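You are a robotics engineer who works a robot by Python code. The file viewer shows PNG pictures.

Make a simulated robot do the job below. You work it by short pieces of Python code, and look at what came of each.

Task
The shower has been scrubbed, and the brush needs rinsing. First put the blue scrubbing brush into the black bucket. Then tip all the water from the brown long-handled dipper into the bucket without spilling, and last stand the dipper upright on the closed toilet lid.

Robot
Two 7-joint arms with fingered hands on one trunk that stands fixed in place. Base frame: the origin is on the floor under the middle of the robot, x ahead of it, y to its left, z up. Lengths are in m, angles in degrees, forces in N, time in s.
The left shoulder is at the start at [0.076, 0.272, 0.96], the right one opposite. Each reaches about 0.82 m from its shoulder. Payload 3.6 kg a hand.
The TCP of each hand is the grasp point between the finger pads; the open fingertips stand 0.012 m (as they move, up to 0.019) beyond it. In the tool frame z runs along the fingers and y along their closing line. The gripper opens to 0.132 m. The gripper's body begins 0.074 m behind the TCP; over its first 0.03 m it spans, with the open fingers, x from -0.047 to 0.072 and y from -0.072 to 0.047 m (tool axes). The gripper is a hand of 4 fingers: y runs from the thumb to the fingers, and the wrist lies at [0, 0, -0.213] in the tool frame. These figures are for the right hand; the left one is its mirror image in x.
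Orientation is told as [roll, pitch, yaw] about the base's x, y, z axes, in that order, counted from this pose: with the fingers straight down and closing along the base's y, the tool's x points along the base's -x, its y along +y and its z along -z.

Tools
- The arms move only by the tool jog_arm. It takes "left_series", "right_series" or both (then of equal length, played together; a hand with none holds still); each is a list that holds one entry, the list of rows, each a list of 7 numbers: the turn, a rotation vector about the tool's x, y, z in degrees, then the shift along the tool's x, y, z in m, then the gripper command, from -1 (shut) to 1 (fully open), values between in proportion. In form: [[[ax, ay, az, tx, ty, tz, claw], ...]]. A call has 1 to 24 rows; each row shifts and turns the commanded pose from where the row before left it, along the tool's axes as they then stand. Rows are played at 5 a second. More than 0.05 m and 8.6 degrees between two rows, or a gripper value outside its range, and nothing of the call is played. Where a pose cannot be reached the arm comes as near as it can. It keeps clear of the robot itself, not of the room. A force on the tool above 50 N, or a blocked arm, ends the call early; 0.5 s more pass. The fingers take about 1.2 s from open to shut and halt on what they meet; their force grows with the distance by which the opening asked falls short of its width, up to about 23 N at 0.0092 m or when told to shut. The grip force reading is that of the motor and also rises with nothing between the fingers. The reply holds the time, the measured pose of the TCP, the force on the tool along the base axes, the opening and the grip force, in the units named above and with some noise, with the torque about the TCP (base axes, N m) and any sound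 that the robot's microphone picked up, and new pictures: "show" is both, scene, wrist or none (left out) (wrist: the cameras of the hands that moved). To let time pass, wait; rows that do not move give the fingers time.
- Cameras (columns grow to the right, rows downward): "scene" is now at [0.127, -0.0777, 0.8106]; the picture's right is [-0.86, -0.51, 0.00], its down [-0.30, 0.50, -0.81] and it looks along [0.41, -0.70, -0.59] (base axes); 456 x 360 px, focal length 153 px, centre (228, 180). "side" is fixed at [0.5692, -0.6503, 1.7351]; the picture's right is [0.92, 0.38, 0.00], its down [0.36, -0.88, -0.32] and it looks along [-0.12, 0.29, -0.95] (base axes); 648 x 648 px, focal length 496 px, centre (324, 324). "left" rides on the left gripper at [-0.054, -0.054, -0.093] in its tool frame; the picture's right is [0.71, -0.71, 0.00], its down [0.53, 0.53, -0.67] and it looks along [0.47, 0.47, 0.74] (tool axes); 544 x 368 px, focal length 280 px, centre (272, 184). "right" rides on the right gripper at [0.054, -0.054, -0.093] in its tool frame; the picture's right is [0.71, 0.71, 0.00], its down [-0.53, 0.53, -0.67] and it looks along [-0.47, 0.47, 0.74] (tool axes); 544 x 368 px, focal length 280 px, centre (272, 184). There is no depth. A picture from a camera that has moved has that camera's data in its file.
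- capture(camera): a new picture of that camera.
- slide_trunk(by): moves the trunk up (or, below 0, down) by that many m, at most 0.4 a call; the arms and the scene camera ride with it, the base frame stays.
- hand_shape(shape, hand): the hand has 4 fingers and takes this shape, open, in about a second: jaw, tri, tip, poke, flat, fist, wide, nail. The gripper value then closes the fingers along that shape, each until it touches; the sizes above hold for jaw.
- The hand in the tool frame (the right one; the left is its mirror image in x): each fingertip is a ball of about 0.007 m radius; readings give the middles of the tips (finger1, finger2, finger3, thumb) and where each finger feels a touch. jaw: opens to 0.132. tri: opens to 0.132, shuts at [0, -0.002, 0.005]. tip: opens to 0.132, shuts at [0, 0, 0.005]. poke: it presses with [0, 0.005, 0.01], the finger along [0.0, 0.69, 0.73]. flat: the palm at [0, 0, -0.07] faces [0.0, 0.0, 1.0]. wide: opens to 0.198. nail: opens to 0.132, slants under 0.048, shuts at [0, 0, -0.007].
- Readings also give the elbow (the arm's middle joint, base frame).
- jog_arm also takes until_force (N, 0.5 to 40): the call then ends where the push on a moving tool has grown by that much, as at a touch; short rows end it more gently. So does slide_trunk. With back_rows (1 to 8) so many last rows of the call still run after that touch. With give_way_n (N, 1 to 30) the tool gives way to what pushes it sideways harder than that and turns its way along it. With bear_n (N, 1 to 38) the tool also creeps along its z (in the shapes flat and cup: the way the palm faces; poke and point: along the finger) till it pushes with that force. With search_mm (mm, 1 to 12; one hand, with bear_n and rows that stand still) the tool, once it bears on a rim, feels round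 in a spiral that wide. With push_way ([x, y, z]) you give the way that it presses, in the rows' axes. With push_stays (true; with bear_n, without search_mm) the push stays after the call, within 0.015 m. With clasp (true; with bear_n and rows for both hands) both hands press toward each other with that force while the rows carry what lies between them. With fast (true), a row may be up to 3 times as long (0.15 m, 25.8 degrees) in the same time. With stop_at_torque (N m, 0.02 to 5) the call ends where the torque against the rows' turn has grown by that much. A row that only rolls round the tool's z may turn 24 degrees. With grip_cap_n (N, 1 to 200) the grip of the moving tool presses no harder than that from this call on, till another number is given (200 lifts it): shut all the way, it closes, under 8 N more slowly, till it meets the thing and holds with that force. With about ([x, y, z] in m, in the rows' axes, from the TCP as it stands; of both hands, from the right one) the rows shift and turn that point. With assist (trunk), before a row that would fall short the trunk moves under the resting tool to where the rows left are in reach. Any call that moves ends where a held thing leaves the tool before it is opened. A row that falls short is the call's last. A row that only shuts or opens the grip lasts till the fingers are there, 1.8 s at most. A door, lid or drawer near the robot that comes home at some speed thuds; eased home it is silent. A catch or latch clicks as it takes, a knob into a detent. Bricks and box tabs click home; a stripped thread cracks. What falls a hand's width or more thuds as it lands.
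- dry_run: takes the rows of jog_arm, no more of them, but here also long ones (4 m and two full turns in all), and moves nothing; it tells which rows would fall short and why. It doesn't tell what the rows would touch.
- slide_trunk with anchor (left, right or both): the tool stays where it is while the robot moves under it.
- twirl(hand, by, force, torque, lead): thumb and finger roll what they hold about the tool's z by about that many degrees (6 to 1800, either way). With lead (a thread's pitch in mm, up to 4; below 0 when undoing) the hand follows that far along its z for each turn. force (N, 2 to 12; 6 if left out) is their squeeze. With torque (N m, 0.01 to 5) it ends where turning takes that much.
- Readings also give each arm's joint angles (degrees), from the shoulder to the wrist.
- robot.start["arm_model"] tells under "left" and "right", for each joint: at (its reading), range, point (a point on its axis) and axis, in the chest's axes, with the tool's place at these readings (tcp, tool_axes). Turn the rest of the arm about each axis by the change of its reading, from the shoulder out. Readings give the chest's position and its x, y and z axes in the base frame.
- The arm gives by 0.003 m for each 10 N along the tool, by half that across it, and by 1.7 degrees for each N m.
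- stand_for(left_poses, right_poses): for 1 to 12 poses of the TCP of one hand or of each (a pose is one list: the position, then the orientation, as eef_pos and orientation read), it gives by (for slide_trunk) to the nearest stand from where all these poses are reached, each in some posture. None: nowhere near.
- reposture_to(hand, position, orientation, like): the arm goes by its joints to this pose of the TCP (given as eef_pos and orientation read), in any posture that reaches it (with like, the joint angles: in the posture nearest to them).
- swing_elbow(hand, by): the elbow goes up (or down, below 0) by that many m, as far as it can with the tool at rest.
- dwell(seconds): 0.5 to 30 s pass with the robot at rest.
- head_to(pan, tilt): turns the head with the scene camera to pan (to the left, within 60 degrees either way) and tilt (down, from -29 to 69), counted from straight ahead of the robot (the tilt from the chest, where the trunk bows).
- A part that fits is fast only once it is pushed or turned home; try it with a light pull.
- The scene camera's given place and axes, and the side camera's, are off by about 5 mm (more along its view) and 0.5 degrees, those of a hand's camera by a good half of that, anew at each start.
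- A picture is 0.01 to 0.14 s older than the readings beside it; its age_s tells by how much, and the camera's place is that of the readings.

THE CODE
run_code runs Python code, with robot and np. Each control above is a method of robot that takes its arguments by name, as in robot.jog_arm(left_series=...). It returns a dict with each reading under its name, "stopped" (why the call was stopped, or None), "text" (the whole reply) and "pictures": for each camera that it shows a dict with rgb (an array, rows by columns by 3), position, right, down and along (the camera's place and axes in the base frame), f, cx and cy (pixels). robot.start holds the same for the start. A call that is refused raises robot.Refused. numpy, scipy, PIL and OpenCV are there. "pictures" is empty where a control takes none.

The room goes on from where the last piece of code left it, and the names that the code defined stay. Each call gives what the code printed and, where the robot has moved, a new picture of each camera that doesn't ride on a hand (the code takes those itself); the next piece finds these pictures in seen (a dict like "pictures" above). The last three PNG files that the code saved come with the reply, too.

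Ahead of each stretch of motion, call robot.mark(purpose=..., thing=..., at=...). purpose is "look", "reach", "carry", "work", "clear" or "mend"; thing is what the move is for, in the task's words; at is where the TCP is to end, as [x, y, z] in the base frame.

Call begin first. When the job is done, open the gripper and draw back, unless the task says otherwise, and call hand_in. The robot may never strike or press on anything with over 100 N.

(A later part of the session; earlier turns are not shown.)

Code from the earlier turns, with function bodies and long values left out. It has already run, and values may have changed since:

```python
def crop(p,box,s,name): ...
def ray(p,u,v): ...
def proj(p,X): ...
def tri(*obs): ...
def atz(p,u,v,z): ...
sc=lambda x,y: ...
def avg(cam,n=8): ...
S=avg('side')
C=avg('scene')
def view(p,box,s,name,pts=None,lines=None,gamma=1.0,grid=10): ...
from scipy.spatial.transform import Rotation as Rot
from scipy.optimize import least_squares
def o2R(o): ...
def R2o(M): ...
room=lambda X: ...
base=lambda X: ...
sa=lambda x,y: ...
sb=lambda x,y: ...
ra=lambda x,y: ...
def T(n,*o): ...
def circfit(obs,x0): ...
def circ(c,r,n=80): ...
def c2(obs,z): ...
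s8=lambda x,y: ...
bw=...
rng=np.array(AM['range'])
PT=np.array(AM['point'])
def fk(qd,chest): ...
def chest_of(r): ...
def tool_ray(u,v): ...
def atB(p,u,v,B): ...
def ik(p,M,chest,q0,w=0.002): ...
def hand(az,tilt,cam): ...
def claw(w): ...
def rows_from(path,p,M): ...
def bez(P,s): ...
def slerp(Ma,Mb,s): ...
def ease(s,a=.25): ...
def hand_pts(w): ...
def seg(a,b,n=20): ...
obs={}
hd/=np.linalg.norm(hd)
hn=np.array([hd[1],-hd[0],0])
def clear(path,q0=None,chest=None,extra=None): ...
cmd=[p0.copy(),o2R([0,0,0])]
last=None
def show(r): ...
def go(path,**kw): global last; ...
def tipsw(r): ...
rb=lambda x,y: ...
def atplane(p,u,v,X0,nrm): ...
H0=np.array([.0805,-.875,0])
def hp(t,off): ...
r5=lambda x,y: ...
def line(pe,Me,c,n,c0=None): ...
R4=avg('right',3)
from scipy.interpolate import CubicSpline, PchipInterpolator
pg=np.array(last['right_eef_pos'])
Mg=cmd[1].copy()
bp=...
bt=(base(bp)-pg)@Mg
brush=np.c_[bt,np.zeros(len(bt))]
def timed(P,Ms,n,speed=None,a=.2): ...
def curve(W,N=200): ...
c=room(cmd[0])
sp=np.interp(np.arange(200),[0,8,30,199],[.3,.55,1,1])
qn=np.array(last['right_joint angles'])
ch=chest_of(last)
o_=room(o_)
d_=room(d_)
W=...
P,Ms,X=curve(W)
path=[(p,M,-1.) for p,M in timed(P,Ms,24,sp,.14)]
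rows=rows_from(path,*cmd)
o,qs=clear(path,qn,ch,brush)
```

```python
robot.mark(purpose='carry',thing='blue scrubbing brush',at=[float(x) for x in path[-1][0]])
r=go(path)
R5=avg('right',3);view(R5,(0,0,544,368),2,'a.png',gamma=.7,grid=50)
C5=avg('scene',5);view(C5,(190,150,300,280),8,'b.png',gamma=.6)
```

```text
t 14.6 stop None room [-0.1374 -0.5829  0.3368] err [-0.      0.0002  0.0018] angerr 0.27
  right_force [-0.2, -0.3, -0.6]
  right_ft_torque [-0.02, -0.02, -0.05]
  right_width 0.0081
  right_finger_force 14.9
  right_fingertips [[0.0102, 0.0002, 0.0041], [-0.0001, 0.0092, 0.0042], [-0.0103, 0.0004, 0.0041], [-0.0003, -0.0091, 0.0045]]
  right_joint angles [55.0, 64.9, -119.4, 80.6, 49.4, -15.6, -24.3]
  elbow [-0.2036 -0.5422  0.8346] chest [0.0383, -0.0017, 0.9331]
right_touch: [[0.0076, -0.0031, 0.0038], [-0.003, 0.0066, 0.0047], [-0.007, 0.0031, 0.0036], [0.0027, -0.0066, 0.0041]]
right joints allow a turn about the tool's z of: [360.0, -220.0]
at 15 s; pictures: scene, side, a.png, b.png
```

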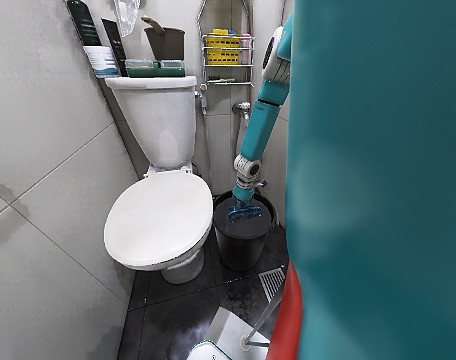

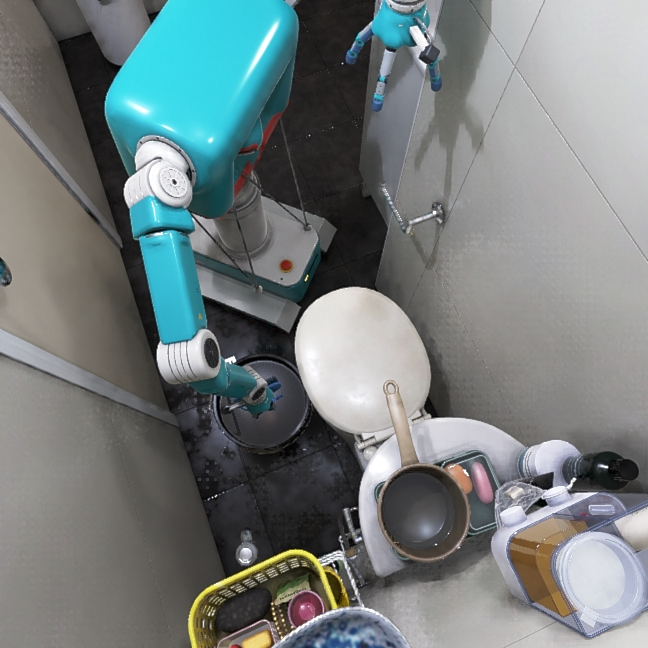

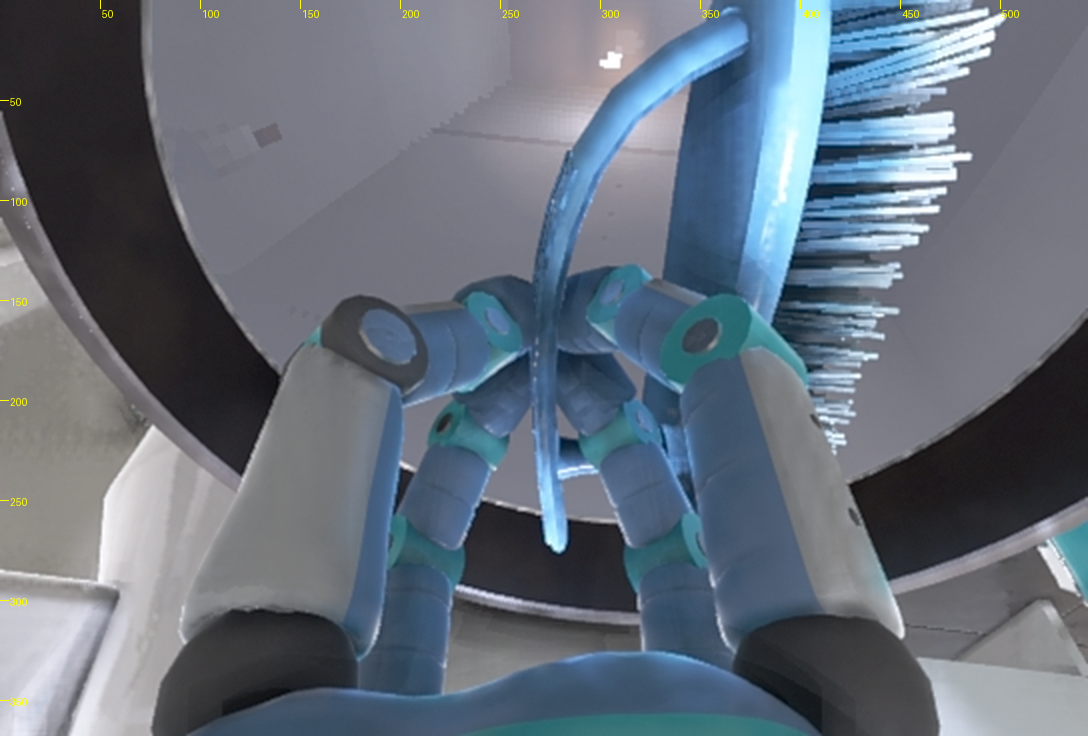

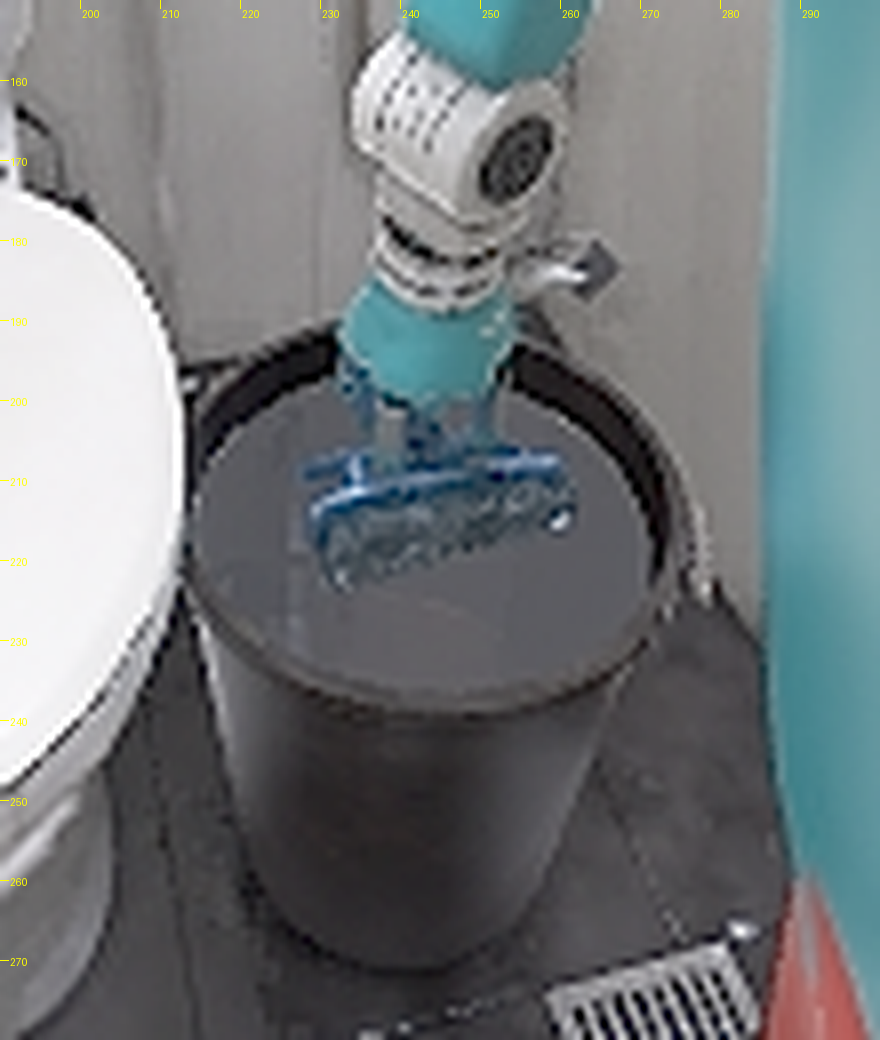

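```python
w5=lambda x,y:(R5,x/2,y/2)
rimo=[w5(*t) for t in[(0,300),(100,390),(150,427),(540,618),(620,624),(950,578),(1040,535)]][1:]
rimi=[w5(*t) for t in[(10,130),(60,290),(150,415),(230,487),(520,600),(620,612),(950,560),(1080,497)]]
watr=[w5(*t) for t in[(141,30),(160,170),(215,295),(275,370),(500,507),(600,521),(900,465),(1000,400),(1080,320)]]
def circfit2(obs,x0):
    def res(x):
        Cc=circ(x[:3],x[3],1440)
        return [np.sign(np.hypot(*(atz(p,u,v,x[2])[:2]-x[:2]))-x[3])*np.linalg.norm(proj(p,Cc[(Cc-p['position'])@p['along']>.02])-[u,v],axis=1).min() for p,u,v in obs]
    r=least_squares(res,x0,diff_step=1e-3);return room(r.x[:3]),r.x[3],np.abs(r.fun).max()
rimi_s=[s8(*t) for t in[(550,170),(175,540),(270,295),(790,275),(540,907),(270,775),(815,765)]]
print('rim inner',circfit2(rimi+rimi_s,[.3,-.495,.32,.13]))
print('water',circfit2(watr+bw,[.3,-.495,.29,.125]))
```

```text
rim inner (array([-0.1269, -0.567 ,  0.329 ]), np.float64(0.12875507845417097), np.float64(3.7815730387808917))
water (array([-0.1342, -0.5648,  0.2968]), np.float64(0.12193645765301518), np.float64(2.1530446751373864))
at 15 s; pictures: none, as the robot has not moved
```

```python
pe=cmd[0]+np.array([0,0,-.026])
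robot.mark(purpose='carry',thing='blue scrubbing brush',at=[float(x) for x in pe])
r=go(line(pe,cmd[1],-1.,3))
robot.mark(purpose='clear',thing='blue scrubbing brush',at=[float(x) for x in pe])
r=go([(cmd[0],cmd[1],claw(.034))])
R6=avg('right',1);view(R6,(0,0,544,368),2,'a.png',gamma=.7,grid=50)
```

```text
t 15.7 stop None room [-0.1377 -0.5828  0.3107] err [-0.0003 -0.      0.0017] angerr 0.27
  right_force [-0.1, 0.4, 0.1]
  right_ft_torque [0.02, -0.02, -0.03]
  right_width 0.0081
  right_finger_force 15.2
  right_fingertips [[0.0102, 0.0002, 0.0041], [-0.0001, 0.0092, 0.0042], [-0.0103, 0.0004, 0.0041], [-0.0003, -0.0091, 0.0045]]
  right_joint angles [53.2, 59.8, -121.1, 73.2, 52.6, -12.1, -25.5]
  elbow [-0.1913 -0.5332  0.8101] chest [0.0383, -0.0017, 0.9331]
right_touch: [[0.0069, -0.0035, 0.0041], [-0.0026, 0.0065, 0.005], [-0.0066, 0.0029, 0.0037], [0.002, -0.0055, 0.0052]]
right joints allow a turn about the tool's z of: [360.0, -240.0]
t 16.9 stop None room [-0.1377 -0.5829  0.3111] err [-0.0002 -0.0001  0.0021] angerr 0.27
  right_force [-0.7, 0.0, 0.0]
  right_ft_torque [0.0, 0.01, -0.02]
  right_width 0.0357
  right_finger_force 0.0
  right_fingertips [[0.0241, -0.0004, 0.0043], [0.0008, 0.0235, 0.0053], [-0.0247, -0.0002, 0.0051], [-0.0005, -0.0247, 0.0047]]
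  right_joint angles [53.3, 59.9, -121.1, 73.3, 52.6, -12.1, -25.4]
  elbow [-0.1913 -0.5332  0.8101] chest [0.0383, -0.0017, 0.9331]
right_mean force: [0.13, 0.05, -0.25]
right joints allow a turn about the tool's z of: [360.0, -240.0]
at 17 s; pictures: scene, side, a.png
```

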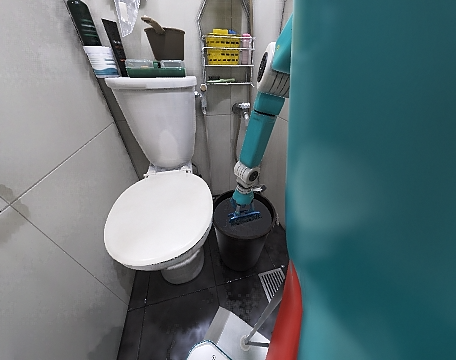

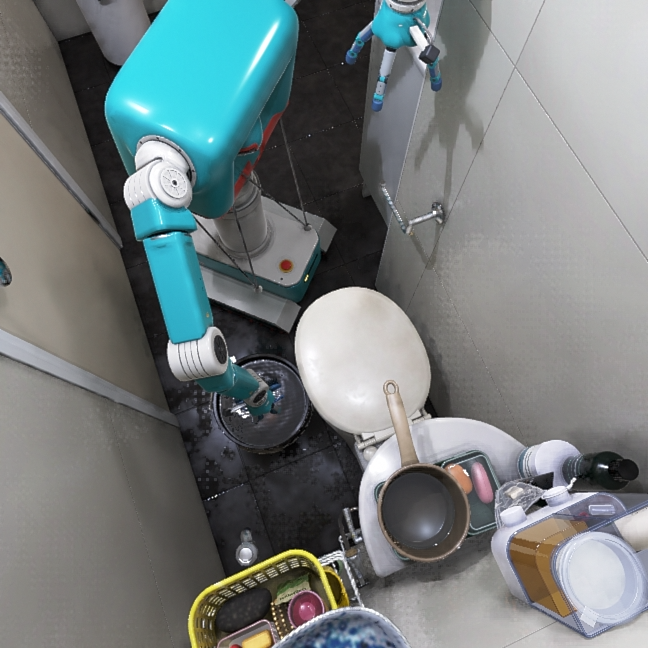

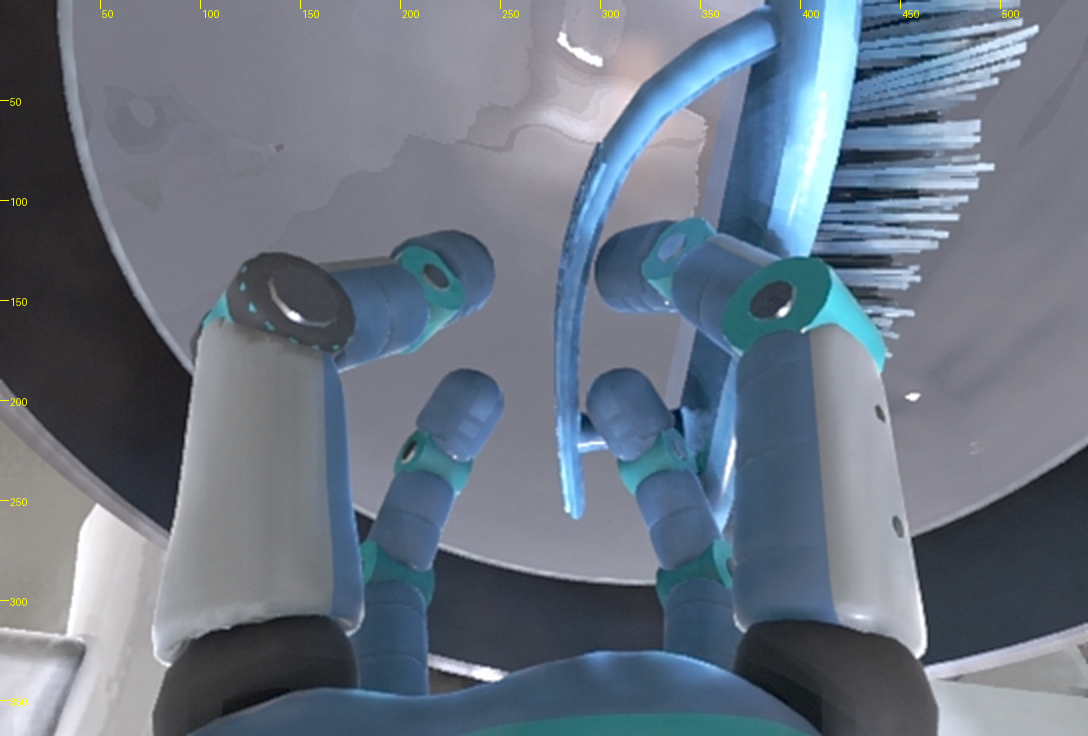

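```python
R6=avg('right',1);view(R6,(0,0,544,368),2,'a.png',gamma=.7,grid=50)
view(S,(170,480,420,648),5,'b.png',gamma=.8)
view(C,(185,0,275,130),9,'c.png',gamma=.8)
```

```text
at 17 s; pictures: a.png, b.png, c.png
```

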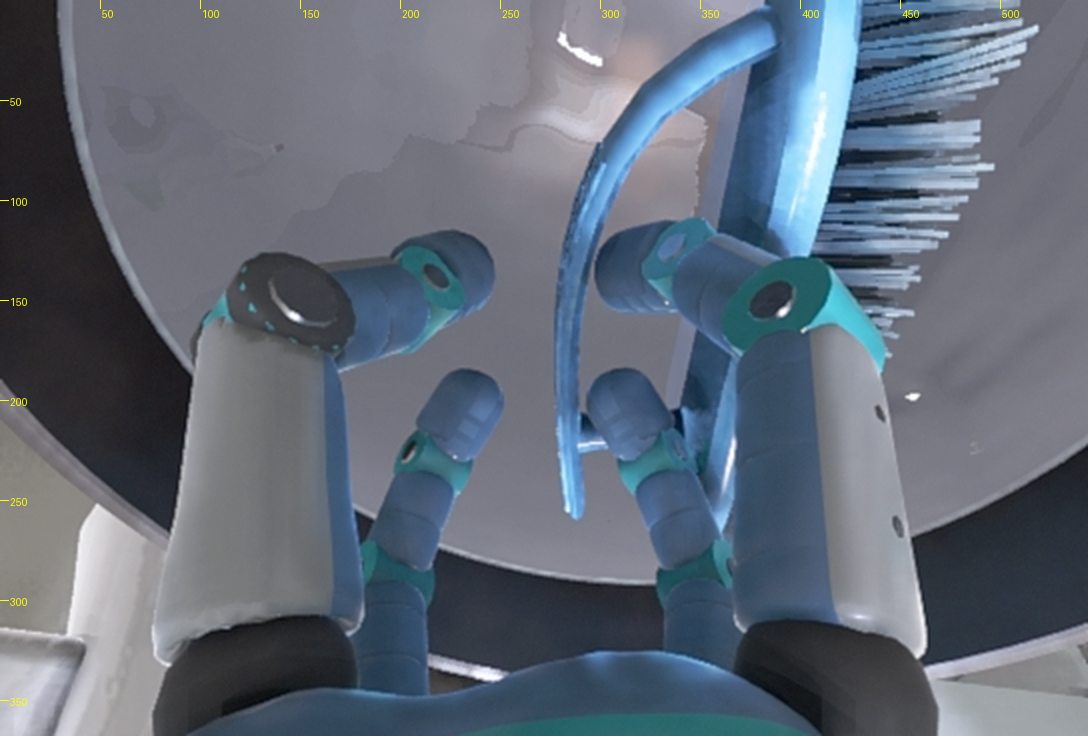

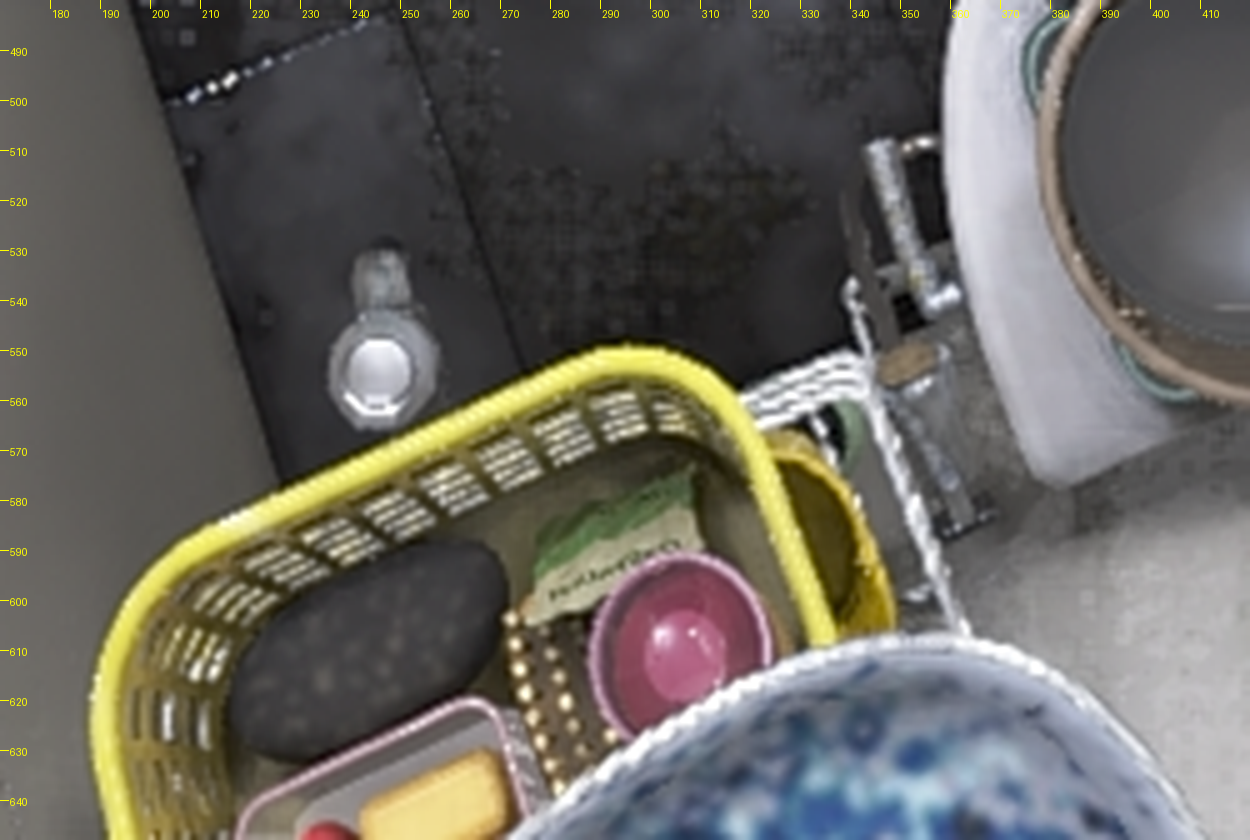

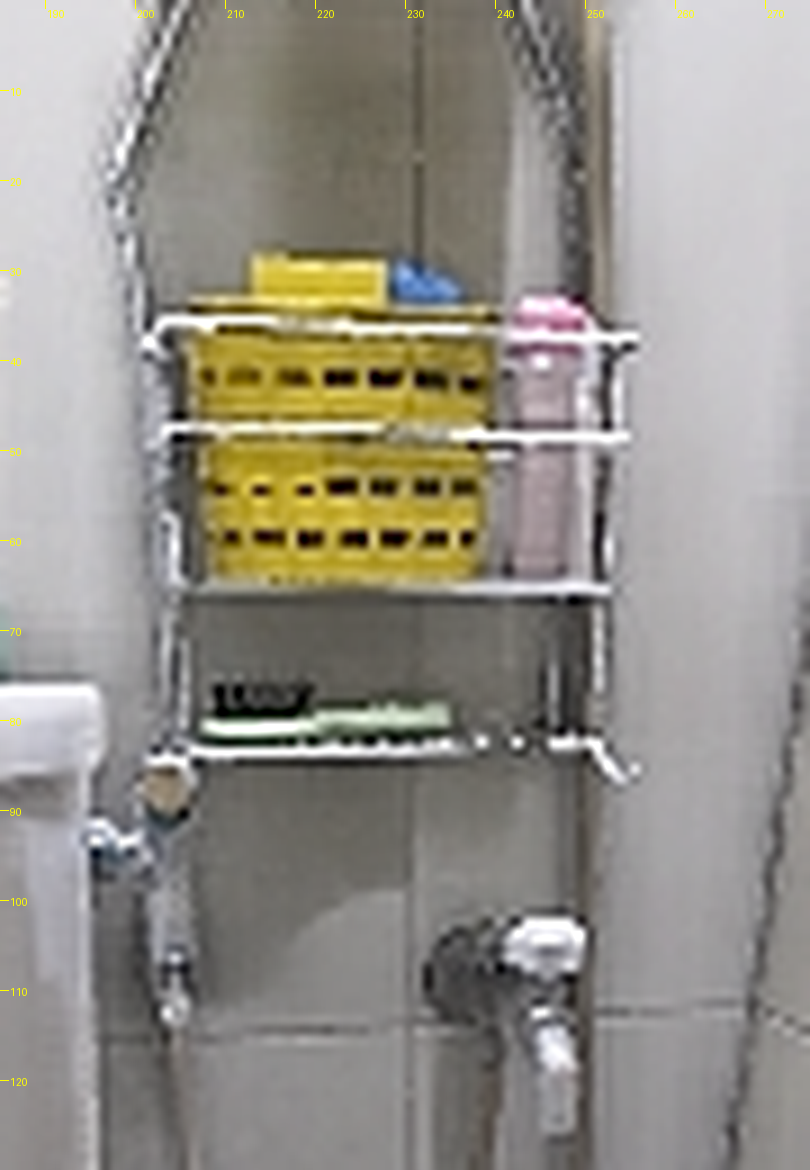

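```python
T('rack corner',(S,342,558),(C,203.3,35.8))
T('tap',(S,245.7,554),(C,245.5,104.5))
for z in(1.1,1.2,1.3,1.4):print(z,room(atz(S,300,549,z)),room(atz(S,205,588,z)),room(atz(S,355,607,z)))
obs['caddy']=np.array([[a,b,z] for a in np.arange(-.3,-.03,.01) for b in (-.915,) for z in np.arange(.6,1.1,.01)]+[[a,b,z] for a in np.arange(-.3,-.05,.01) for b in (-.85,) for z in np.arange(1.1,1.5,.01)])
obs['bucket']=circ([-.133,-.565,.335],.135,150)
dG=.046
G=H0+hd*dG+np.array([0,0,.9185]);print('grasp point',G)
azG=np.degrees(np.arctan2(hn[1],hn[0]));print(azG)
qn=np.array(last['right_joint angles']);ch=chest_of(last)
c=room(cmd[0])
for camG in(251,-19,161):
    pre=G-hn*.075
    W=[[*c,-86.5,85,90],[c[0],c[1],c[2]+.06,-86.5,85,90],[-.11,-.66,.58,-60,65,90+(camG-90)*.3],[-.05,-.77,.82,-25,25,90+(camG-90)*.78],[*(pre-hn*.03+[0,.005,-.008]),azG,3,camG-np.sign(camG-90)*3],[*pre,azG,0,camG]]
    P,Ms,X=curve(W)
    path=[(p,M,claw(.06)) for p,M in timed(P,Ms,24,None,.14)]
    rows=rows_from(path,*cmd);print(camG,np.linalg.norm(np.array(rows)[:,:3],axis=1).max(),np.linalg.norm(np.array(rows)[:,3:6],axis=1).max())
    o,qs=clear(path,qn,ch);print(o)
    for x in qs[::4]+qs[-1:]:print(x)
```

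```text
rack corner [-0.0723 -0.9584  0.916 ] [0.0003, 0.0003]
tap [-0.2472 -0.9087  0.6727] [0.0003, 0.0003]
1.1 [-0.1104 -0.9092  1.1   ] [-0.2259 -0.9058  1.1   ] [-0.0749 -0.989   1.1   ]
1.2 [-0.1021 -0.9018  1.2   ] [-0.1994 -0.8989  1.2   ] [-0.0721 -0.969   1.2   ]
1.3 [-0.0937 -0.8945  1.3   ] [-0.1728 -0.8921  1.3   ] [-0.0694 -0.9491  1.3   ]
1.4 [-0.0854 -0.8871  1.4   ] [-0.1463 -0.8852  1.4   ] [-0.0666 -0.9291  1.4   ]
grasp point [ 0.0889 -0.8298  0.9185]
-10.491477012331599
251 8.035665766587869 0.04666574202872319
{'dhandle': (0.046, 23), 'cup': (0.032, 23), 'tank': (0.081, 16), 'boxes': (0.064, 23), 'caddy': (0.059, 23), 'lid': (0.086, 4), 'bucket': (0.07, 0), 'wallL': (-0.004, 14), 'wallR': (0.35, 23), 'knob': (0.003, 12)}
(array([  54.,   60., -121.,   74.,   53.,  -13.,  -25.]), np.float64(0.0), array([-0.19, -0.54,  0.81]))
(array([  67.,   85., -118.,  105.,   46.,  -27.,  -21.]), np.float64(0.0), array([-0.26, -0.54,  0.93]))
(array([  73.,  108., -108.,  117.,   43.,  -23.,   -5.]), np.float64(0.0), array([-0.33, -0.49,  1.01]))
(array([  92.,  118., -115.,  111.,  109.,   -8.,  -51.]), np.float64(0.01), array([-0.37, -0.45,  1.03]))
(array([ 139.,  122., -147.,   94.,  164.,  -27.,  -85.]), np.float64(0.34), array([-0.37, -0.45,  0.99]))
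(array([ 154.,  127., -147.,   88.,  164.,  -38.,  -60.]), np.float64(4.65), array([-0.38, -0.45,  0.97]))
(array([ 155.,  124., -147.,   92.,  164.,  -30.,  -49.]), np.float64(7.36), array([-0.37, -0.46,  0.98]))
-19 10.094308290533515 0.05186981469548452
{'dhandle': (0.046, 23), 'cup': (0.032, 23), 'tank': (0.081, 19), 'boxes': (0.064, 22), 'caddy': (0.059, 23), 'lid': (0.08, 4), 'bucket': (0.071, 0), 'wallL': (0.016, 13), 'wallR': (0.35, 23), 'knob': (-0.003, 15)}
(array([  54.,   61., -121.,   75.,   53.,  -13.,  -25.]), np.float64(0.0), array([-0.19, -0.54,  0.81]))
(array([  73.,   85., -125.,  106.,   43.,  -25.,  -40.]), np.float64(0.0), array([-0.25, -0.55,  0.95]))
(array([  91.,  100., -133.,  115.,   35.,  -25.,  -78.]), np.float64(0.0), array([-0.3 , -0.52,  1.01]))
(array([  96.,  116., -123.,  115.,   60.,  -15., -148.]), np.float64(0.0), array([-0.36, -0.46,  1.03]))
(array([  25.,  119.,  -53.,  102.,   40.,   20., -149.]), np.float64(0.0), array([-0.34, -0.46,  1.07]))
(array([  33.,  107.,  -48.,   77.,   29.,   50., -165.]), np.float64(0.0), array([-0.33, -0.49,  1.01]))
(array([  42.,   97.,  -45.,   68.,   22.,   51., -169.]), np.float64(0.0), array([-0.31, -0.52,  0.97]))
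161 6.491209822113472 0.037743487936093695
{'dhandle': (0.046, 23), 'cup': (0.032, 23), 'tank': (0.079, 17), 'boxes': (0.064, 23), 'caddy': (0.059, 23), 'lid': (0.085, 3), 'bucket': (0.07, 0), 'wallL': (-0.007, 15), 'wallR': (0.35, 23), 'knob': (0.003, 13)}
(array([  54.,   60., -122.,   74.,   53.,  -12.,  -26.]), np.float64(0.0), array([-0.19, -0.54,  0.81]))
(array([  65.,   80., -121.,  100.,   47.,  -24.,  -26.]), np.float64(0.0), array([-0.24, -0.55,  0.91]))
(array([  76.,  101., -116.,  115.,   39.,  -27.,  -31.]), np.float64(0.0), array([-0.31, -0.51,  1.  ]))
(array([  80.,  116., -106.,  114.,   70.,  -10.,  -65.]), np.float64(0.0), array([-0.36, -0.46,  1.03]))
(array([ 138.,  122., -147.,   95.,  163.,  -25., -157.]), np.float64(0.0), array([-0.37, -0.45,  0.99]))
(array([ 154.,  127., -147.,   88.,  164.,  -38., -147.]), np.float64(4.86), array([-0.38, -0.45,  0.97]))
(array([ 155.,  124., -147.,   92.,  164.,  -30., -139.]), np.float64(7.37), array([-0.37, -0.46,  0.98]))
at 17 s; pictures: none, as the robot has not moved
```

```python
obs['caddy']=np.array([[a,b,z] for a in np.arange(-.3,-.05,.01) for b in (-.93,) for z in np.arange(.72,1.1,.01)]+[[a,b,z] for a in np.arange(-.3,-.05,.01) for b in (-.88,) for z in np.arange(1.1,1.5,.01)]+[[-.247,-.87,z] for z in(.6,.63,.66,.68)])
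rs=np.random.RandomState(0)
def postures(p,M,N=40):
    out=[]
    for k in range(N):
        x0=rng[:,0]+(rng[:,1]-rng[:,0])*rs.rand(7)
        x,e=ik(p,M,ch,x0,w=.0003)
        if e<.05:out.append(np.r_[x.round(),room(fk(x,ch)[2][3]).round(2)])
    out=np.array(out);return out[np.lexsort((out[:,2],np.sign(out[:,5])))]
camG=251
print('grasp');print(postures(base(G),hand(azG,0,camG)))
print('pour start');print(postures(base([-.02,-.47,.54]),hand(-50,0,camG+35)))
print('lid');print(postures(base([.22,-.505,.52]),hand(-50,0,camG)))
```

```text
grasp
[[  59.     88.    -56.     64.   -164.    -44.    -75.     -0.26   -0.54    0.95]
 [  43.     79.    -22.     63.    164.    -44.    -57.     -0.26   -0.54    0.9 ]
 [ -66.    147.     13.     51.    -92.    -72.    -95.     -0.16   -0.53    1.03]
 [  47.     48.     32.     64.     95.    -71.    -32.     -0.17   -0.53    0.8 ]
 [  47.     48.     32.     64.     94.    -71.    -32.     -0.17   -0.53    0.8 ]
 [  48.     46.     35.     64.     91.    -73.    -32.     -0.16   -0.53    0.8 ]
 [  55.     38.     50.     64.     74.    -84.    -33.     -0.11   -0.53    0.8 ]
 [  64.     33.     63.     64.     59.    -94.    -37.     -0.07   -0.53    0.81]
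 [  81.     29.     91.     65.     26.   -108.    -52.     -0.01   -0.53    0.87]
 [  90.     30.    105.     65.      8.   -111.    -63.      0.     -0.53    0.92]
 [ 103.     36.    125.     64.    -20.   -109.    -79.     -0.     -0.53    0.98]
 [ 114.     83.   -147.     64.     67.     61.     81.     -0.21   -0.54    1.04]
 [  93.     90.   -108.     65.     45.     51.     89.     -0.24   -0.54    1.01]
 [  67.     90.    -70.     65.     25.     46.    100.     -0.26   -0.54    0.97]
 [  64.     89.    -64.     64.     21.     45.    102.     -0.26   -0.54    0.96]
 [  62.     89.    -62.     64.     20.     45.    103.     -0.26   -0.54    0.96]
 [  61.     89.    -60.     64.     19.     45.    103.     -0.26   -0.54    0.96]
 [  53.     86.    -45.     64.      8.     44.    110.     -0.27   -0.54    0.94]
 [  53.     86.    -44.     64.      7.     44.    110.     -0.27   -0.54    0.94]
 [  52.     85.    -43.     64.      5.     43.    111.     -0.27   -0.54    0.93]
 [  50.     84.    -38.     64.      1.     43.    113.     -0.27   -0.54    0.93]
 [  40.     65.      5.     63.    -51.     53.    140.     -0.24   -0.54    0.84]
 [ -66.    147.     13.     51.     88.     71.     85.     -0.16   -0.53    1.03]
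 [ -66.    147.     13.     51.     88.     72.     85.     -0.16   -0.53    1.03]
 [  41.     59.     14.     63.    -63.     58.    144.     -0.22   -0.54    0.82]
 [ 101.     35.    122.     64.    164.    110.    104.      0.     -0.53    0.97]
 [ 101.     35.    122.     64.    164.    110.    104.      0.     -0.53    0.97]
 [ 105.     38.    130.     64.    153.    108.     98.     -0.01   -0.53    0.99]
 [ 114.     47.    147.     64.    130.     99.     87.     -0.05   -0.54    1.04]
 [ 114.     47.    147.     64.    130.     99.     87.     -0.05   -0.54    1.04]
 [ 114.     47.    147.     64.    130.     99.     87.     -0.05   -0.54    1.04]]
pour start
[[  40.     53.   -122.    109.    -65.   -115.   -163.     -0.21   -0.5     0.75]
 [  18.     59.    -91.    109.    -79.    -95.   -169.     -0.3    -0.45    0.74]
 [ -28.     29.    -24.    108.   -120.    -40.   -160.     -0.38   -0.22    0.7 ]
 [ -29.     26.    -20.    108.   -126.    -37.   -157.     -0.37   -0.2     0.7 ]
 [ -30.     21.    -16.    107.   -134.    -32.   -151.     -0.36   -0.18    0.7 ]
 [ -32.     13.     -9.    107.   -154.    -27.   -135.     -0.34   -0.14    0.69]
 [ -32.     12.     -8.    107.   -156.    -26.   -133.     -0.33   -0.13    0.69]
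 [ -33.      9.     -6.    107.   -164.    -25.   -127.     -0.33   -0.12    0.69]
 [ -31.    -15.     14.    107.    133.    -33.    -75.     -0.22   -0.06    0.68]
 [ -28.    -23.     23.    108.    119.    -40.    -66.     -0.18   -0.05    0.68]
 [ -28.    -23.     23.    108.    119.    -40.    -66.     -0.18   -0.05    0.68]
 [ -28.    -23.     23.    108.    119.    -40.    -66.     -0.18   -0.05    0.68]
 [ -28.    -23.     23.    108.    119.    -40.    -66.     -0.18   -0.05    0.68]
 [  40.     53.   -122.    109.    115.    115.     17.     -0.21   -0.5     0.75]
 [  35.     55.   -115.    109.    111.    110.     15.     -0.24   -0.49    0.75]
 [  11.     59.    -83.    109.     98.     89.     10.     -0.32   -0.43    0.74]
 [  10.     58.    -81.    109.     97.     88.      9.     -0.32   -0.43    0.74]
 [  -5.     54.    -61.    109.     89.     74.      9.     -0.36   -0.38    0.73]
 [ -16.     46.    -44.    108.     80.     60.     10.     -0.38   -0.32    0.72]
 [ -19.     43.    -39.    108.     77.     56.     11.     -0.38   -0.29    0.72]
 [ -24.     36.    -31.    108.     69.     48.     14.     -0.38   -0.25    0.71]
 [ -26.     32.    -26.    108.     64.     43.     17.     -0.38   -0.23    0.71]
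 [ -28.     28.    -23.    108.     59.     39.     21.     -0.38   -0.21    0.7 ]
 [ -28.     29.    -23.    108.     59.     39.     20.     -0.38   -0.21    0.7 ]
 [ -33.     -6.      6.    107.    -27.     27.     89.     -0.27   -0.08    0.68]
 [ -28.    -23.     23.    108.    -61.     40.    114.     -0.18   -0.05    0.68]]
lid
[[  77.     14.   -144.     84.     -3.   -108.   -172.      0.06   -0.44    0.79]
 [  55.     31.   -108.     84.    -41.    -96.    159.     -0.06   -0.47    0.73]
 [  46.     33.    -94.     85.    -52.    -88.    152.     -0.1    -0.46    0.71]
 [  43.     33.    -90.     85.    -55.    -86.    150.     -0.11   -0.46    0.7 ]
 [  42.     33.    -88.     85.    -56.    -84.    149.     -0.12   -0.45    0.7 ]
 [  37.     32.    -81.     85.    -61.    -80.    146.     -0.13   -0.44    0.68]
 [  22.     26.    -58.     84.    -77.    -63.    140.     -0.17   -0.38    0.65]
 [  20.     25.    -56.     84.    -79.    -61.    139.     -0.18   -0.37    0.64]
 [  19.     24.    -53.     84.    -80.    -59.    139.     -0.18   -0.36    0.64]
 [  16.     22.    -49.     84.    -84.    -56.    138.     -0.18   -0.35    0.64]
 [   3.      2.    -21.     83.   -116.    -30.    145.     -0.17   -0.24    0.62]
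 [   1.    -23.      9.     83.    155.    -19.   -151.     -0.09   -0.14    0.64]
 [  25.     28.    -63.     84.    107.     67.    -39.     -0.17   -0.39    0.66]
 [  23.     27.    -60.     84.    104.     64.    -40.     -0.17   -0.39    0.65]
 [  12.     18.    -42.     84.     90.     49.    -42.     -0.18   -0.32    0.63]
 [  12.     17.    -41.     84.     89.     49.    -42.     -0.18   -0.32    0.63]
 [  10.     14.    -36.     84.     84.     44.    -42.     -0.18   -0.3     0.62]
 [   5.      6.    -25.     83.     71.     34.    -38.     -0.17   -0.25    0.62]
 [   1.     -6.    -11.     83.     44.     23.    -24.     -0.15   -0.2     0.62]
 [   0.    -15.     -0.     83.      7.     18.      4.     -0.12   -0.17    0.63]
 [   1.    -23.      9.     83.    -25.     19.     29.     -0.09   -0.14    0.64]
 [   1.    -23.      9.     83.    -25.     19.     29.     -0.09   -0.14    0.64]
 [   1.    -23.      9.     83.    -25.     19.     29.     -0.09   -0.14    0.64]]
at 17 s; pictures: none, as the robot has not moved
```

```python
obs['tankbody']=np.array([[.185+.185*np.cos(t)*k,-.93+.115*np.sin(t)*k,z] for t in np.linspace(0,2*np.pi,80) for z,k in zip(np.linspace(.45,.785,20),np.linspace(.85,1,20))]+[[0.0,b,z] for b in np.arange(-1.03,-.87,.01) for z in np.arange(.5,.79,.02)]+[[-.03,-.93,.74]])
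def outer(p,M,chest):
    w=room(p-M[:,2]*.213);s=room(chest[0]+chest[1]@PT[1]);d=np.linalg.norm(w-s);u=(w-s)/d
    a=(.3133**2-.2895**2+d*d)/(2*d);r=np.sqrt(max(0,.3133**2-a*a))
    return round(float(s[0]+u[0]*a-r*np.sqrt(1-u[0]**2)),3),round(float(d),2)
Mh=hand(azG,0,camG)
pre=G-hn*.055+np.array([0,.008,0])
qpre,e=ik(base(pre),Mh,ch,np.array([62,92,-62,62,18,42,103.]));print(qpre,e)
qup,e=ik(cmd[0]+[0,0,.07],cmd[1],ch,qn);print(qup)
def jpath(Qs,N=200):
    Qs=np.array(Qs,float);out=[fk(bez(Qs,s),ch) for s in np.linspace(0,1,N)]
    return np.array([o[0] for o in out]),[o[1] for o in out],[room(o[2][3]) for o in out]
for dq in([0,0,0,0,0,0,0],[0,5,0,35,0,0,0]):
    P,Ms,E=jpath([qup,(qup+qpre)/2+dq,qpre],21)
    print(dq);print(clear([(p,M,claw(.06)) for p,M in zip(P,Ms)])[0])
    for i in range(0,21,2):print(room(P[i]),room(Ms[i][:,2]).round(2),E[i].round(2),outer(P[i],Ms[i],ch))
```

```text
[ 54.3092  97.6212 -60.6568  71.2286  28.4822  48.5979  97.1576] 0.0006120757295673601
[  59.949    71.3291 -120.7826   89.9038   49.4769  -18.8472  -25.1115]
[0, 0, 0, 0, 0, 0, 0]
{'dhandle': (0.018, 19), 'cup': (0.029, 20), 'tank': (0.0, 16), 'boxes': (0.024, 17), 'caddy': (0.089, 19), 'lid': (0.008, 4), 'bucket': (0.061, 2), 'wallL': (0.2, 0), 'wallR': (0.308, 15), 'knob': (0.379, 20), 'tankbody': (0.001, 15)}
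[-0.1375 -0.583   0.379 ] [ 0.01 -0.09 -1.  ] [-0.22 -0.55  0.87] (-0.312, 0.5)
[-0.0919 -0.6204  0.4014] [ 0.18 -0.14 -0.97] [-0.23 -0.55  0.88] (-0.304, 0.5)
[-0.0514 -0.6592  0.4346] [ 0.34 -0.19 -0.92] [-0.24 -0.55  0.89] (-0.297, 0.51)
[-0.0172 -0.6972  0.4776] [ 0.49 -0.24 -0.84] [-0.25 -0.55  0.9 ] (-0.292, 0.51)
[ 0.0102 -0.7325  0.5291] [ 0.62 -0.28 -0.73] [-0.25 -0.54  0.91] (-0.288, 0.52)
[ 0.0304 -0.7634  0.5875] [ 0.73 -0.32 -0.61] [-0.26 -0.54  0.92] (-0.286, 0.52)
[ 0.0434 -0.7883  0.651 ] [ 0.81 -0.33 -0.48] [-0.27 -0.54  0.93] (-0.286, 0.52)
[ 0.0497 -0.8061  0.7178] [ 0.88 -0.32 -0.34] [-0.28 -0.54  0.94] (-0.287, 0.53)
[ 0.0499 -0.8161  0.7858] [ 0.93 -0.3  -0.22] [-0.29 -0.53  0.96] (-0.29, 0.53)
[ 0.0446 -0.8179  0.8533] [ 0.96 -0.25 -0.1 ] [-0.29 -0.53  0.97] (-0.294, 0.53)
[ 0.0348 -0.8118  0.9185] [ 0.98 -0.18  0.  ] [-0.3  -0.52  0.98] (-0.299, 0.54)
[0, 5, 0, 35, 0, 0, 0]
{'dhandle': (0.009, 19), 'cup': (0.029, 20), 'tank': (0.027, 17), 'boxes': (0.054, 19), 'caddy': (0.09, 20), 'lid': (-0.005, 4), 'bucket': (0.073, 2), 'wallL': (0.2, 0), 'wallR': (0.264, 13), 'knob': (0.379, 20), 'tankbody': (0.029, 17)}
[-0.1375 -0.583   0.379 ] [ 0.01 -0.09 -1.  ] [-0.22 -0.55  0.87] (-0.312, 0.5)
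[-0.0795 -0.5748  0.4049] [ 0.21 -0.05 -0.98] [-0.23 -0.55  0.88] (-0.315, 0.48)
[-0.0268 -0.5791  0.4418] [ 0.4  -0.03 -0.91] [-0.24 -0.55  0.89] (-0.316, 0.47)
[ 0.018  -0.5936  0.4872] [ 0.57 -0.04 -0.82] [-0.25 -0.55  0.91] (-0.315, 0.46)
[ 0.053  -0.616   0.5387] [ 0.71 -0.05 -0.71] [-0.26 -0.54  0.92] (-0.312, 0.46)
[ 0.0778 -0.6441  0.5949] [ 0.81 -0.07 -0.58] [-0.27 -0.54  0.93] (-0.309, 0.46)
[ 0.0918 -0.6763  0.6547] [ 0.89 -0.1  -0.45] [-0.28 -0.54  0.94] (-0.306, 0.47)
[ 0.095  -0.7109  0.7174] [ 0.94 -0.12 -0.33] [-0.29 -0.53  0.95] (-0.303, 0.48)
[ 0.087  -0.7463  0.7827] [ 0.97 -0.14 -0.21] [-0.29 -0.53  0.96] (-0.301, 0.5)
[ 0.0672 -0.7806  0.85  ] [ 0.98 -0.16 -0.1 ] [-0.3  -0.52  0.97] (-0.299, 0.52)
[ 0.0348 -0.8118  0.9185] [ 0.98 -0.18  0.  ] [-0.3  -0.52  0.98] (-0.299, 0.54)
at 17 s; pictures: none, as the robot has not moved
```

```python
pre=G-hn*.05
qpre,e=ik(base(pre),Mh,ch,qpre)
Pj,Mj,E=jpath([qup,qpre],101)
c=room(cmd[0])
W=np.array([[*c,0],[c[0],c[1]-.002,c[2]+.05,0],[-.125,-.62,.47,.17],[-.075,-.695,.60,.42],[-.025,-.765,.76,.72],[-.002,-.803,.875,.93],[*(pre-hn*.018-[0,0,.004]),.995],[*pre,1]])
t=np.r_[0,np.cumsum(np.linalg.norm(np.diff(W[:,:3],axis=0),axis=1))]
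X=PchipInterpolator(t,W)(np.linspace(0,t[-1],200))
def Mof(s):
    x=np.clip(s,0,1)*100;k=min(int(x),99);M=slerp(Mj[k],Mj[k+1],x-k)
    corr=slerp(np.eye(3),Mj[0].T@cmd[1],1-s)@slerp(np.eye(3),Mj[-1].T@Mh,s)
    return M@corr
P=base(X[:,:3]);Ms=[Mof(s) for s in X[:,3]]
tp=timed(P,Ms,24,np.interp(np.arange(200),[0,15,170,199],[.7,1,1,.7]),.1)
path=[(p,M,claw(np.interp(i,[3,12],[.034,.062]))) for i,(p,M) in enumerate(tp)]
rows=rows_from(path,*cmd);print(np.linalg.norm(np.array(rows)[:,:3],axis=1).round(1),np.linalg.norm(np.array(rows)[:,3:6],axis=1).round(3))
o,qs=clear(path,qn,ch);print(o)
for i in list(range(0,24,2))+[23]:print(qs[i],outer(*path[i][:2],ch))
print('tips',room([base(G)+Mh@np.array(v) for v in([.037,0,.005],[0,.037,.005],[-.037,0,.005],[0,-.037,.005])]))
print(robot.dry_run(right_series=[rows])['text'])
```

```text
[0.  0.  0.8 6.8 7.1 7.1 7.1 7.1 7.1 7.1 7.1 7.1 7.1 7.1 7.1 7.1 7.1 7.1 7.1 7.1 6.  4.2 0.9 0.1] [0.006 0.02  0.037 0.034 0.024 0.023 0.025 0.028 0.029 0.03  0.031 0.031 0.032 0.033 0.034 0.035 0.036 0.037 0.038 0.04  0.039 0.033 0.019 0.006]
{'dhandle': (0.023, 23), 'cup': (0.018, 23), 'tank': (0.047, 18), 'boxes': (0.047, 20), 'caddy': (0.079, 21), 'lid': (0.083, 6), 'bucket': (0.073, 0), 'wallL': (0.042, 14), 'wallR': (0.325, 23), 'knob': (0.059, 15), 'tankbody': (0.049, 18)}
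(array([  54.,   60., -121.,   74.,   53.,  -12.,  -26.]), np.float64(0.0), array([-0.19, -0.54,  0.81])) (-0.268, 0.55)
(array([  59.,   70., -121.,   88.,   50.,  -18.,  -25.]), np.float64(0.0), array([-0.22, -0.55,  0.86])) (-0.308, 0.5)
(array([  55.,   83., -110.,   97.,   43.,  -15.,  -16.]), np.float64(0.0), array([-0.27, -0.54,  0.9 ])) (-0.344, 0.47)
(array([ 47.,  91., -98., 101.,  39.,  -9.,  -6.]), np.float64(0.0), array([-0.3 , -0.52,  0.93])) (-0.365, 0.45)
(array([ 41.,  97., -88., 103.,  41.,  -2.,   2.]), np.float64(0.0), array([-0.32, -0.51,  0.95])) (-0.376, 0.45)
(array([ 41., 100., -85., 102.,  46.,   7.,   8.]), np.float64(0.0), array([-0.33, -0.5 ,  0.97])) (-0.378, 0.45)
(array([ 44., 103., -84., 100.,  48.,  16.,  19.]), np.float64(0.0), array([-0.33, -0.5 ,  0.98])) (-0.377, 0.45)
(array([ 47., 105., -83.,  97.,  48.,  25.,  32.]), np.float64(0.0), array([-0.33, -0.5 ,  1.  ])) (-0.373, 0.46)
(array([ 50., 106., -82.,  92.,  47.,  34.,  47.]), np.float64(0.0), array([-0.33, -0.5 ,  1.  ])) (-0.364, 0.48)
(array([ 54., 105., -80.,  85.,  44.,  43.,  65.]), np.float64(0.0), array([-0.33, -0.5 ,  1.  ])) (-0.349, 0.5)
(array([ 60., 102., -78.,  75.,  38.,  51.,  85.]), np.float64(0.0), array([-0.31, -0.51,  1.  ])) (-0.322, 0.53)
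(array([ 67.,  97., -77.,  68.,  33.,  51.,  95.]), np.float64(0.0), array([-0.29, -0.53,  0.99])) (-0.291, 0.54)
(array([ 67.,  97., -76.,  68.,  32.,  51.,  95.]), np.float64(0.0), array([-0.29, -0.53,  0.99])) (-0.287, 0.54)
tips [[ 0.0998 -0.798   0.9347]
 [ 0.0908 -0.8466  0.9518]
 [ 0.0877 -0.8634  0.9023]
 [ 0.0967 -0.8147  0.8852]]
every row is in reach
right fingertips at the last pose, as now bent (base frame): [[0.6, -0.531, 0.931], [0.619, -0.557, 0.942], [0.625, -0.567, 0.91], [0.607, -0.54, 0.898]]
at 17 s; pictures: scene, side
```

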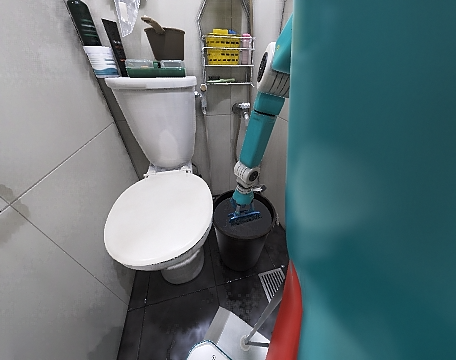

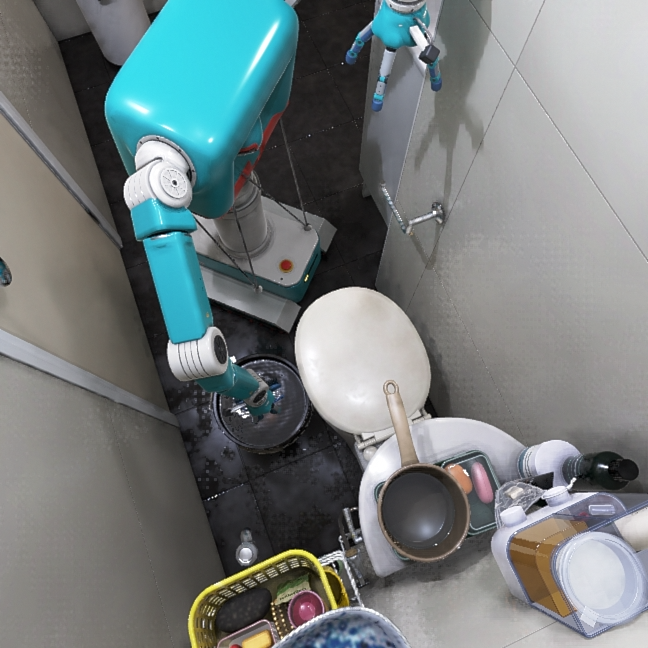

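```python
W=np.array([[*c,0],[c[0],c[1]-.002,c[2]+.05,0],[-.112,-.62,.47,.17],[-.04,-.69,.60,.42],[.003,-.755,.76,.72],[.008,-.80,.875,.93],[*(pre-hn*.016-[0,0,.004]),.995],[*pre,1]])
t=np.r_[0,np.cumsum(np.linalg.norm(np.diff(W[:,:3],axis=0),axis=1))]
X=PchipInterpolator(t,W)(np.linspace(0,t[-1],200))
P=base(X[:,:3]);Ms=[Mof(s) for s in X[:,3]]
spd=np.interp(np.arange(200),[0,15,170,199],[.6,1,1,.7])
tp=timed(P,Ms,24,spd,.1)
path=[(p,M,claw(np.interp(i,[3,12],[.034,.062]))) for i,(p,M) in enumerate(tp)]
rows=rows_from(path,*cmd);print(np.linalg.norm(np.array(rows)[:,:3],axis=1).max(),np.linalg.norm(np.array(rows)[:,3:6],axis=1).max())
o,qs=clear(path,qn,ch);print(o);print(min(outer(*x[:2],ch)[0] for x in path),qs[-1])
print(robot.dry_run(right_series=[rows])['text'])
for a in(170,-170):
    print(a,robot.dry_run(right_series=[rows[:23]+[[0,0,a,0,0,0,0]]])['text'])
```

```text
7.134337382575094 0.04051195274057093
{'dhandle': (0.023, 23), 'cup': (0.018, 23), 'tank': (0.045, 18), 'boxes': (0.047, 20), 'caddy': (0.081, 21), 'lid': (0.071, 6), 'bucket': (0.072, 0), 'wallL': (0.046, 14), 'wallR': (0.325, 23), 'knob': (0.064, 17), 'tankbody': (0.053, 18)}
-0.367 (array([ 64.,  96., -72.,  68.,  31.,  50.,  96.]), np.float64(0.0), array([-0.29, -0.53,  0.98]))
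every row is in reach
right fingertips at the last pose, as now bent (base frame): [[0.6, -0.531, 0.93], [0.618, -0.557, 0.941], [0.625, -0.566, 0.909], [0.606, -0.54, 0.898]]
170 right hand would fall short: row 24 (row 24: joint 3, 7 at its end (1 is at the shoulder); short by 0.002 m and 79.0 degrees; another posture of the arm reaches the last pose; with assist the robot looks for a place from which the rows are in reach)
right fingertips at the last pose, as now bent (base frame): [[0.621, -0.571, 0.912], [0.604, -0.547, 0.896], [0.595, -0.533, 0.926], [0.611, -0.558, 0.942]]
-170 every row is in reach
right fingertips at the last pose, as now bent (base frame): [[0.619, -0.568, 0.905], [0.6, -0.541, 0.9], [0.597, -0.536, 0.933], [0.616, -0.564, 0.938]]
at 17 s; pictures: scene, side
```

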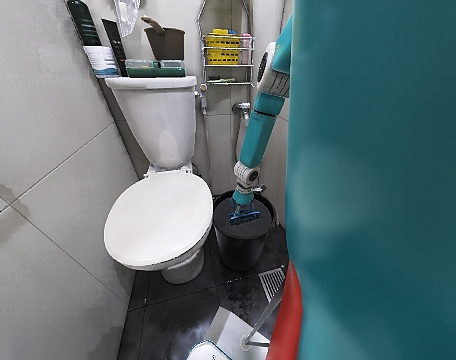

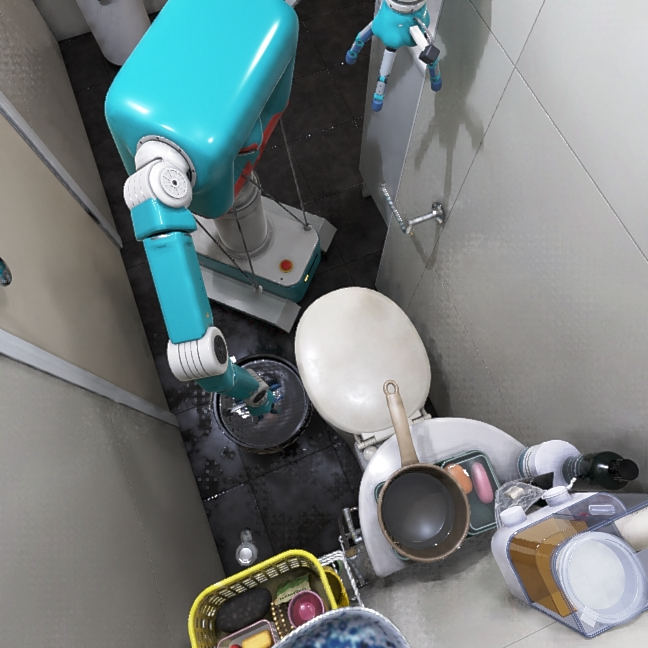

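```python
pe=cmd[0]+base([0,0.002,.06])
robot.mark(purpose='clear',thing='blue scrubbing brush',at=[float(x) for x in pe])
r=go(line(pe,cmd[1],claw(.034),4))
R6=avg('right',1);view(R6,(0,0,544,368),2,'a.png',gamma=.7,grid=50)
```

```text
t 18.2 stop None room [-0.1387 -0.5809  0.3718] err [-0.0009 -0.0007  0.0028] angerr 0.23
  right_force [0.4, 0.3, 0.9]
  right_ft_torque [-0.02, 0.03, 0.0]
  right_width 0.0348
  right_finger_force 0.0
  right_fingertips [[0.0241, -0.0004, 0.0043], [0.0008, 0.0235, 0.0053], [-0.0247, -0.0002, 0.0051], [-0.0005, -0.0247, 0.0047]]
  right_joint angles [59.6, 70.8, -121.3, 89.6, 46.4, -18.4, -21.8]
  elbow [-0.2165 -0.5481  0.865 ] chest [0.0398, -0.0001, 0.9311]
right joints allow a turn about the tool's z of: [360.0, -200.0]
at 18 s; pictures: scene, side, a.png
```

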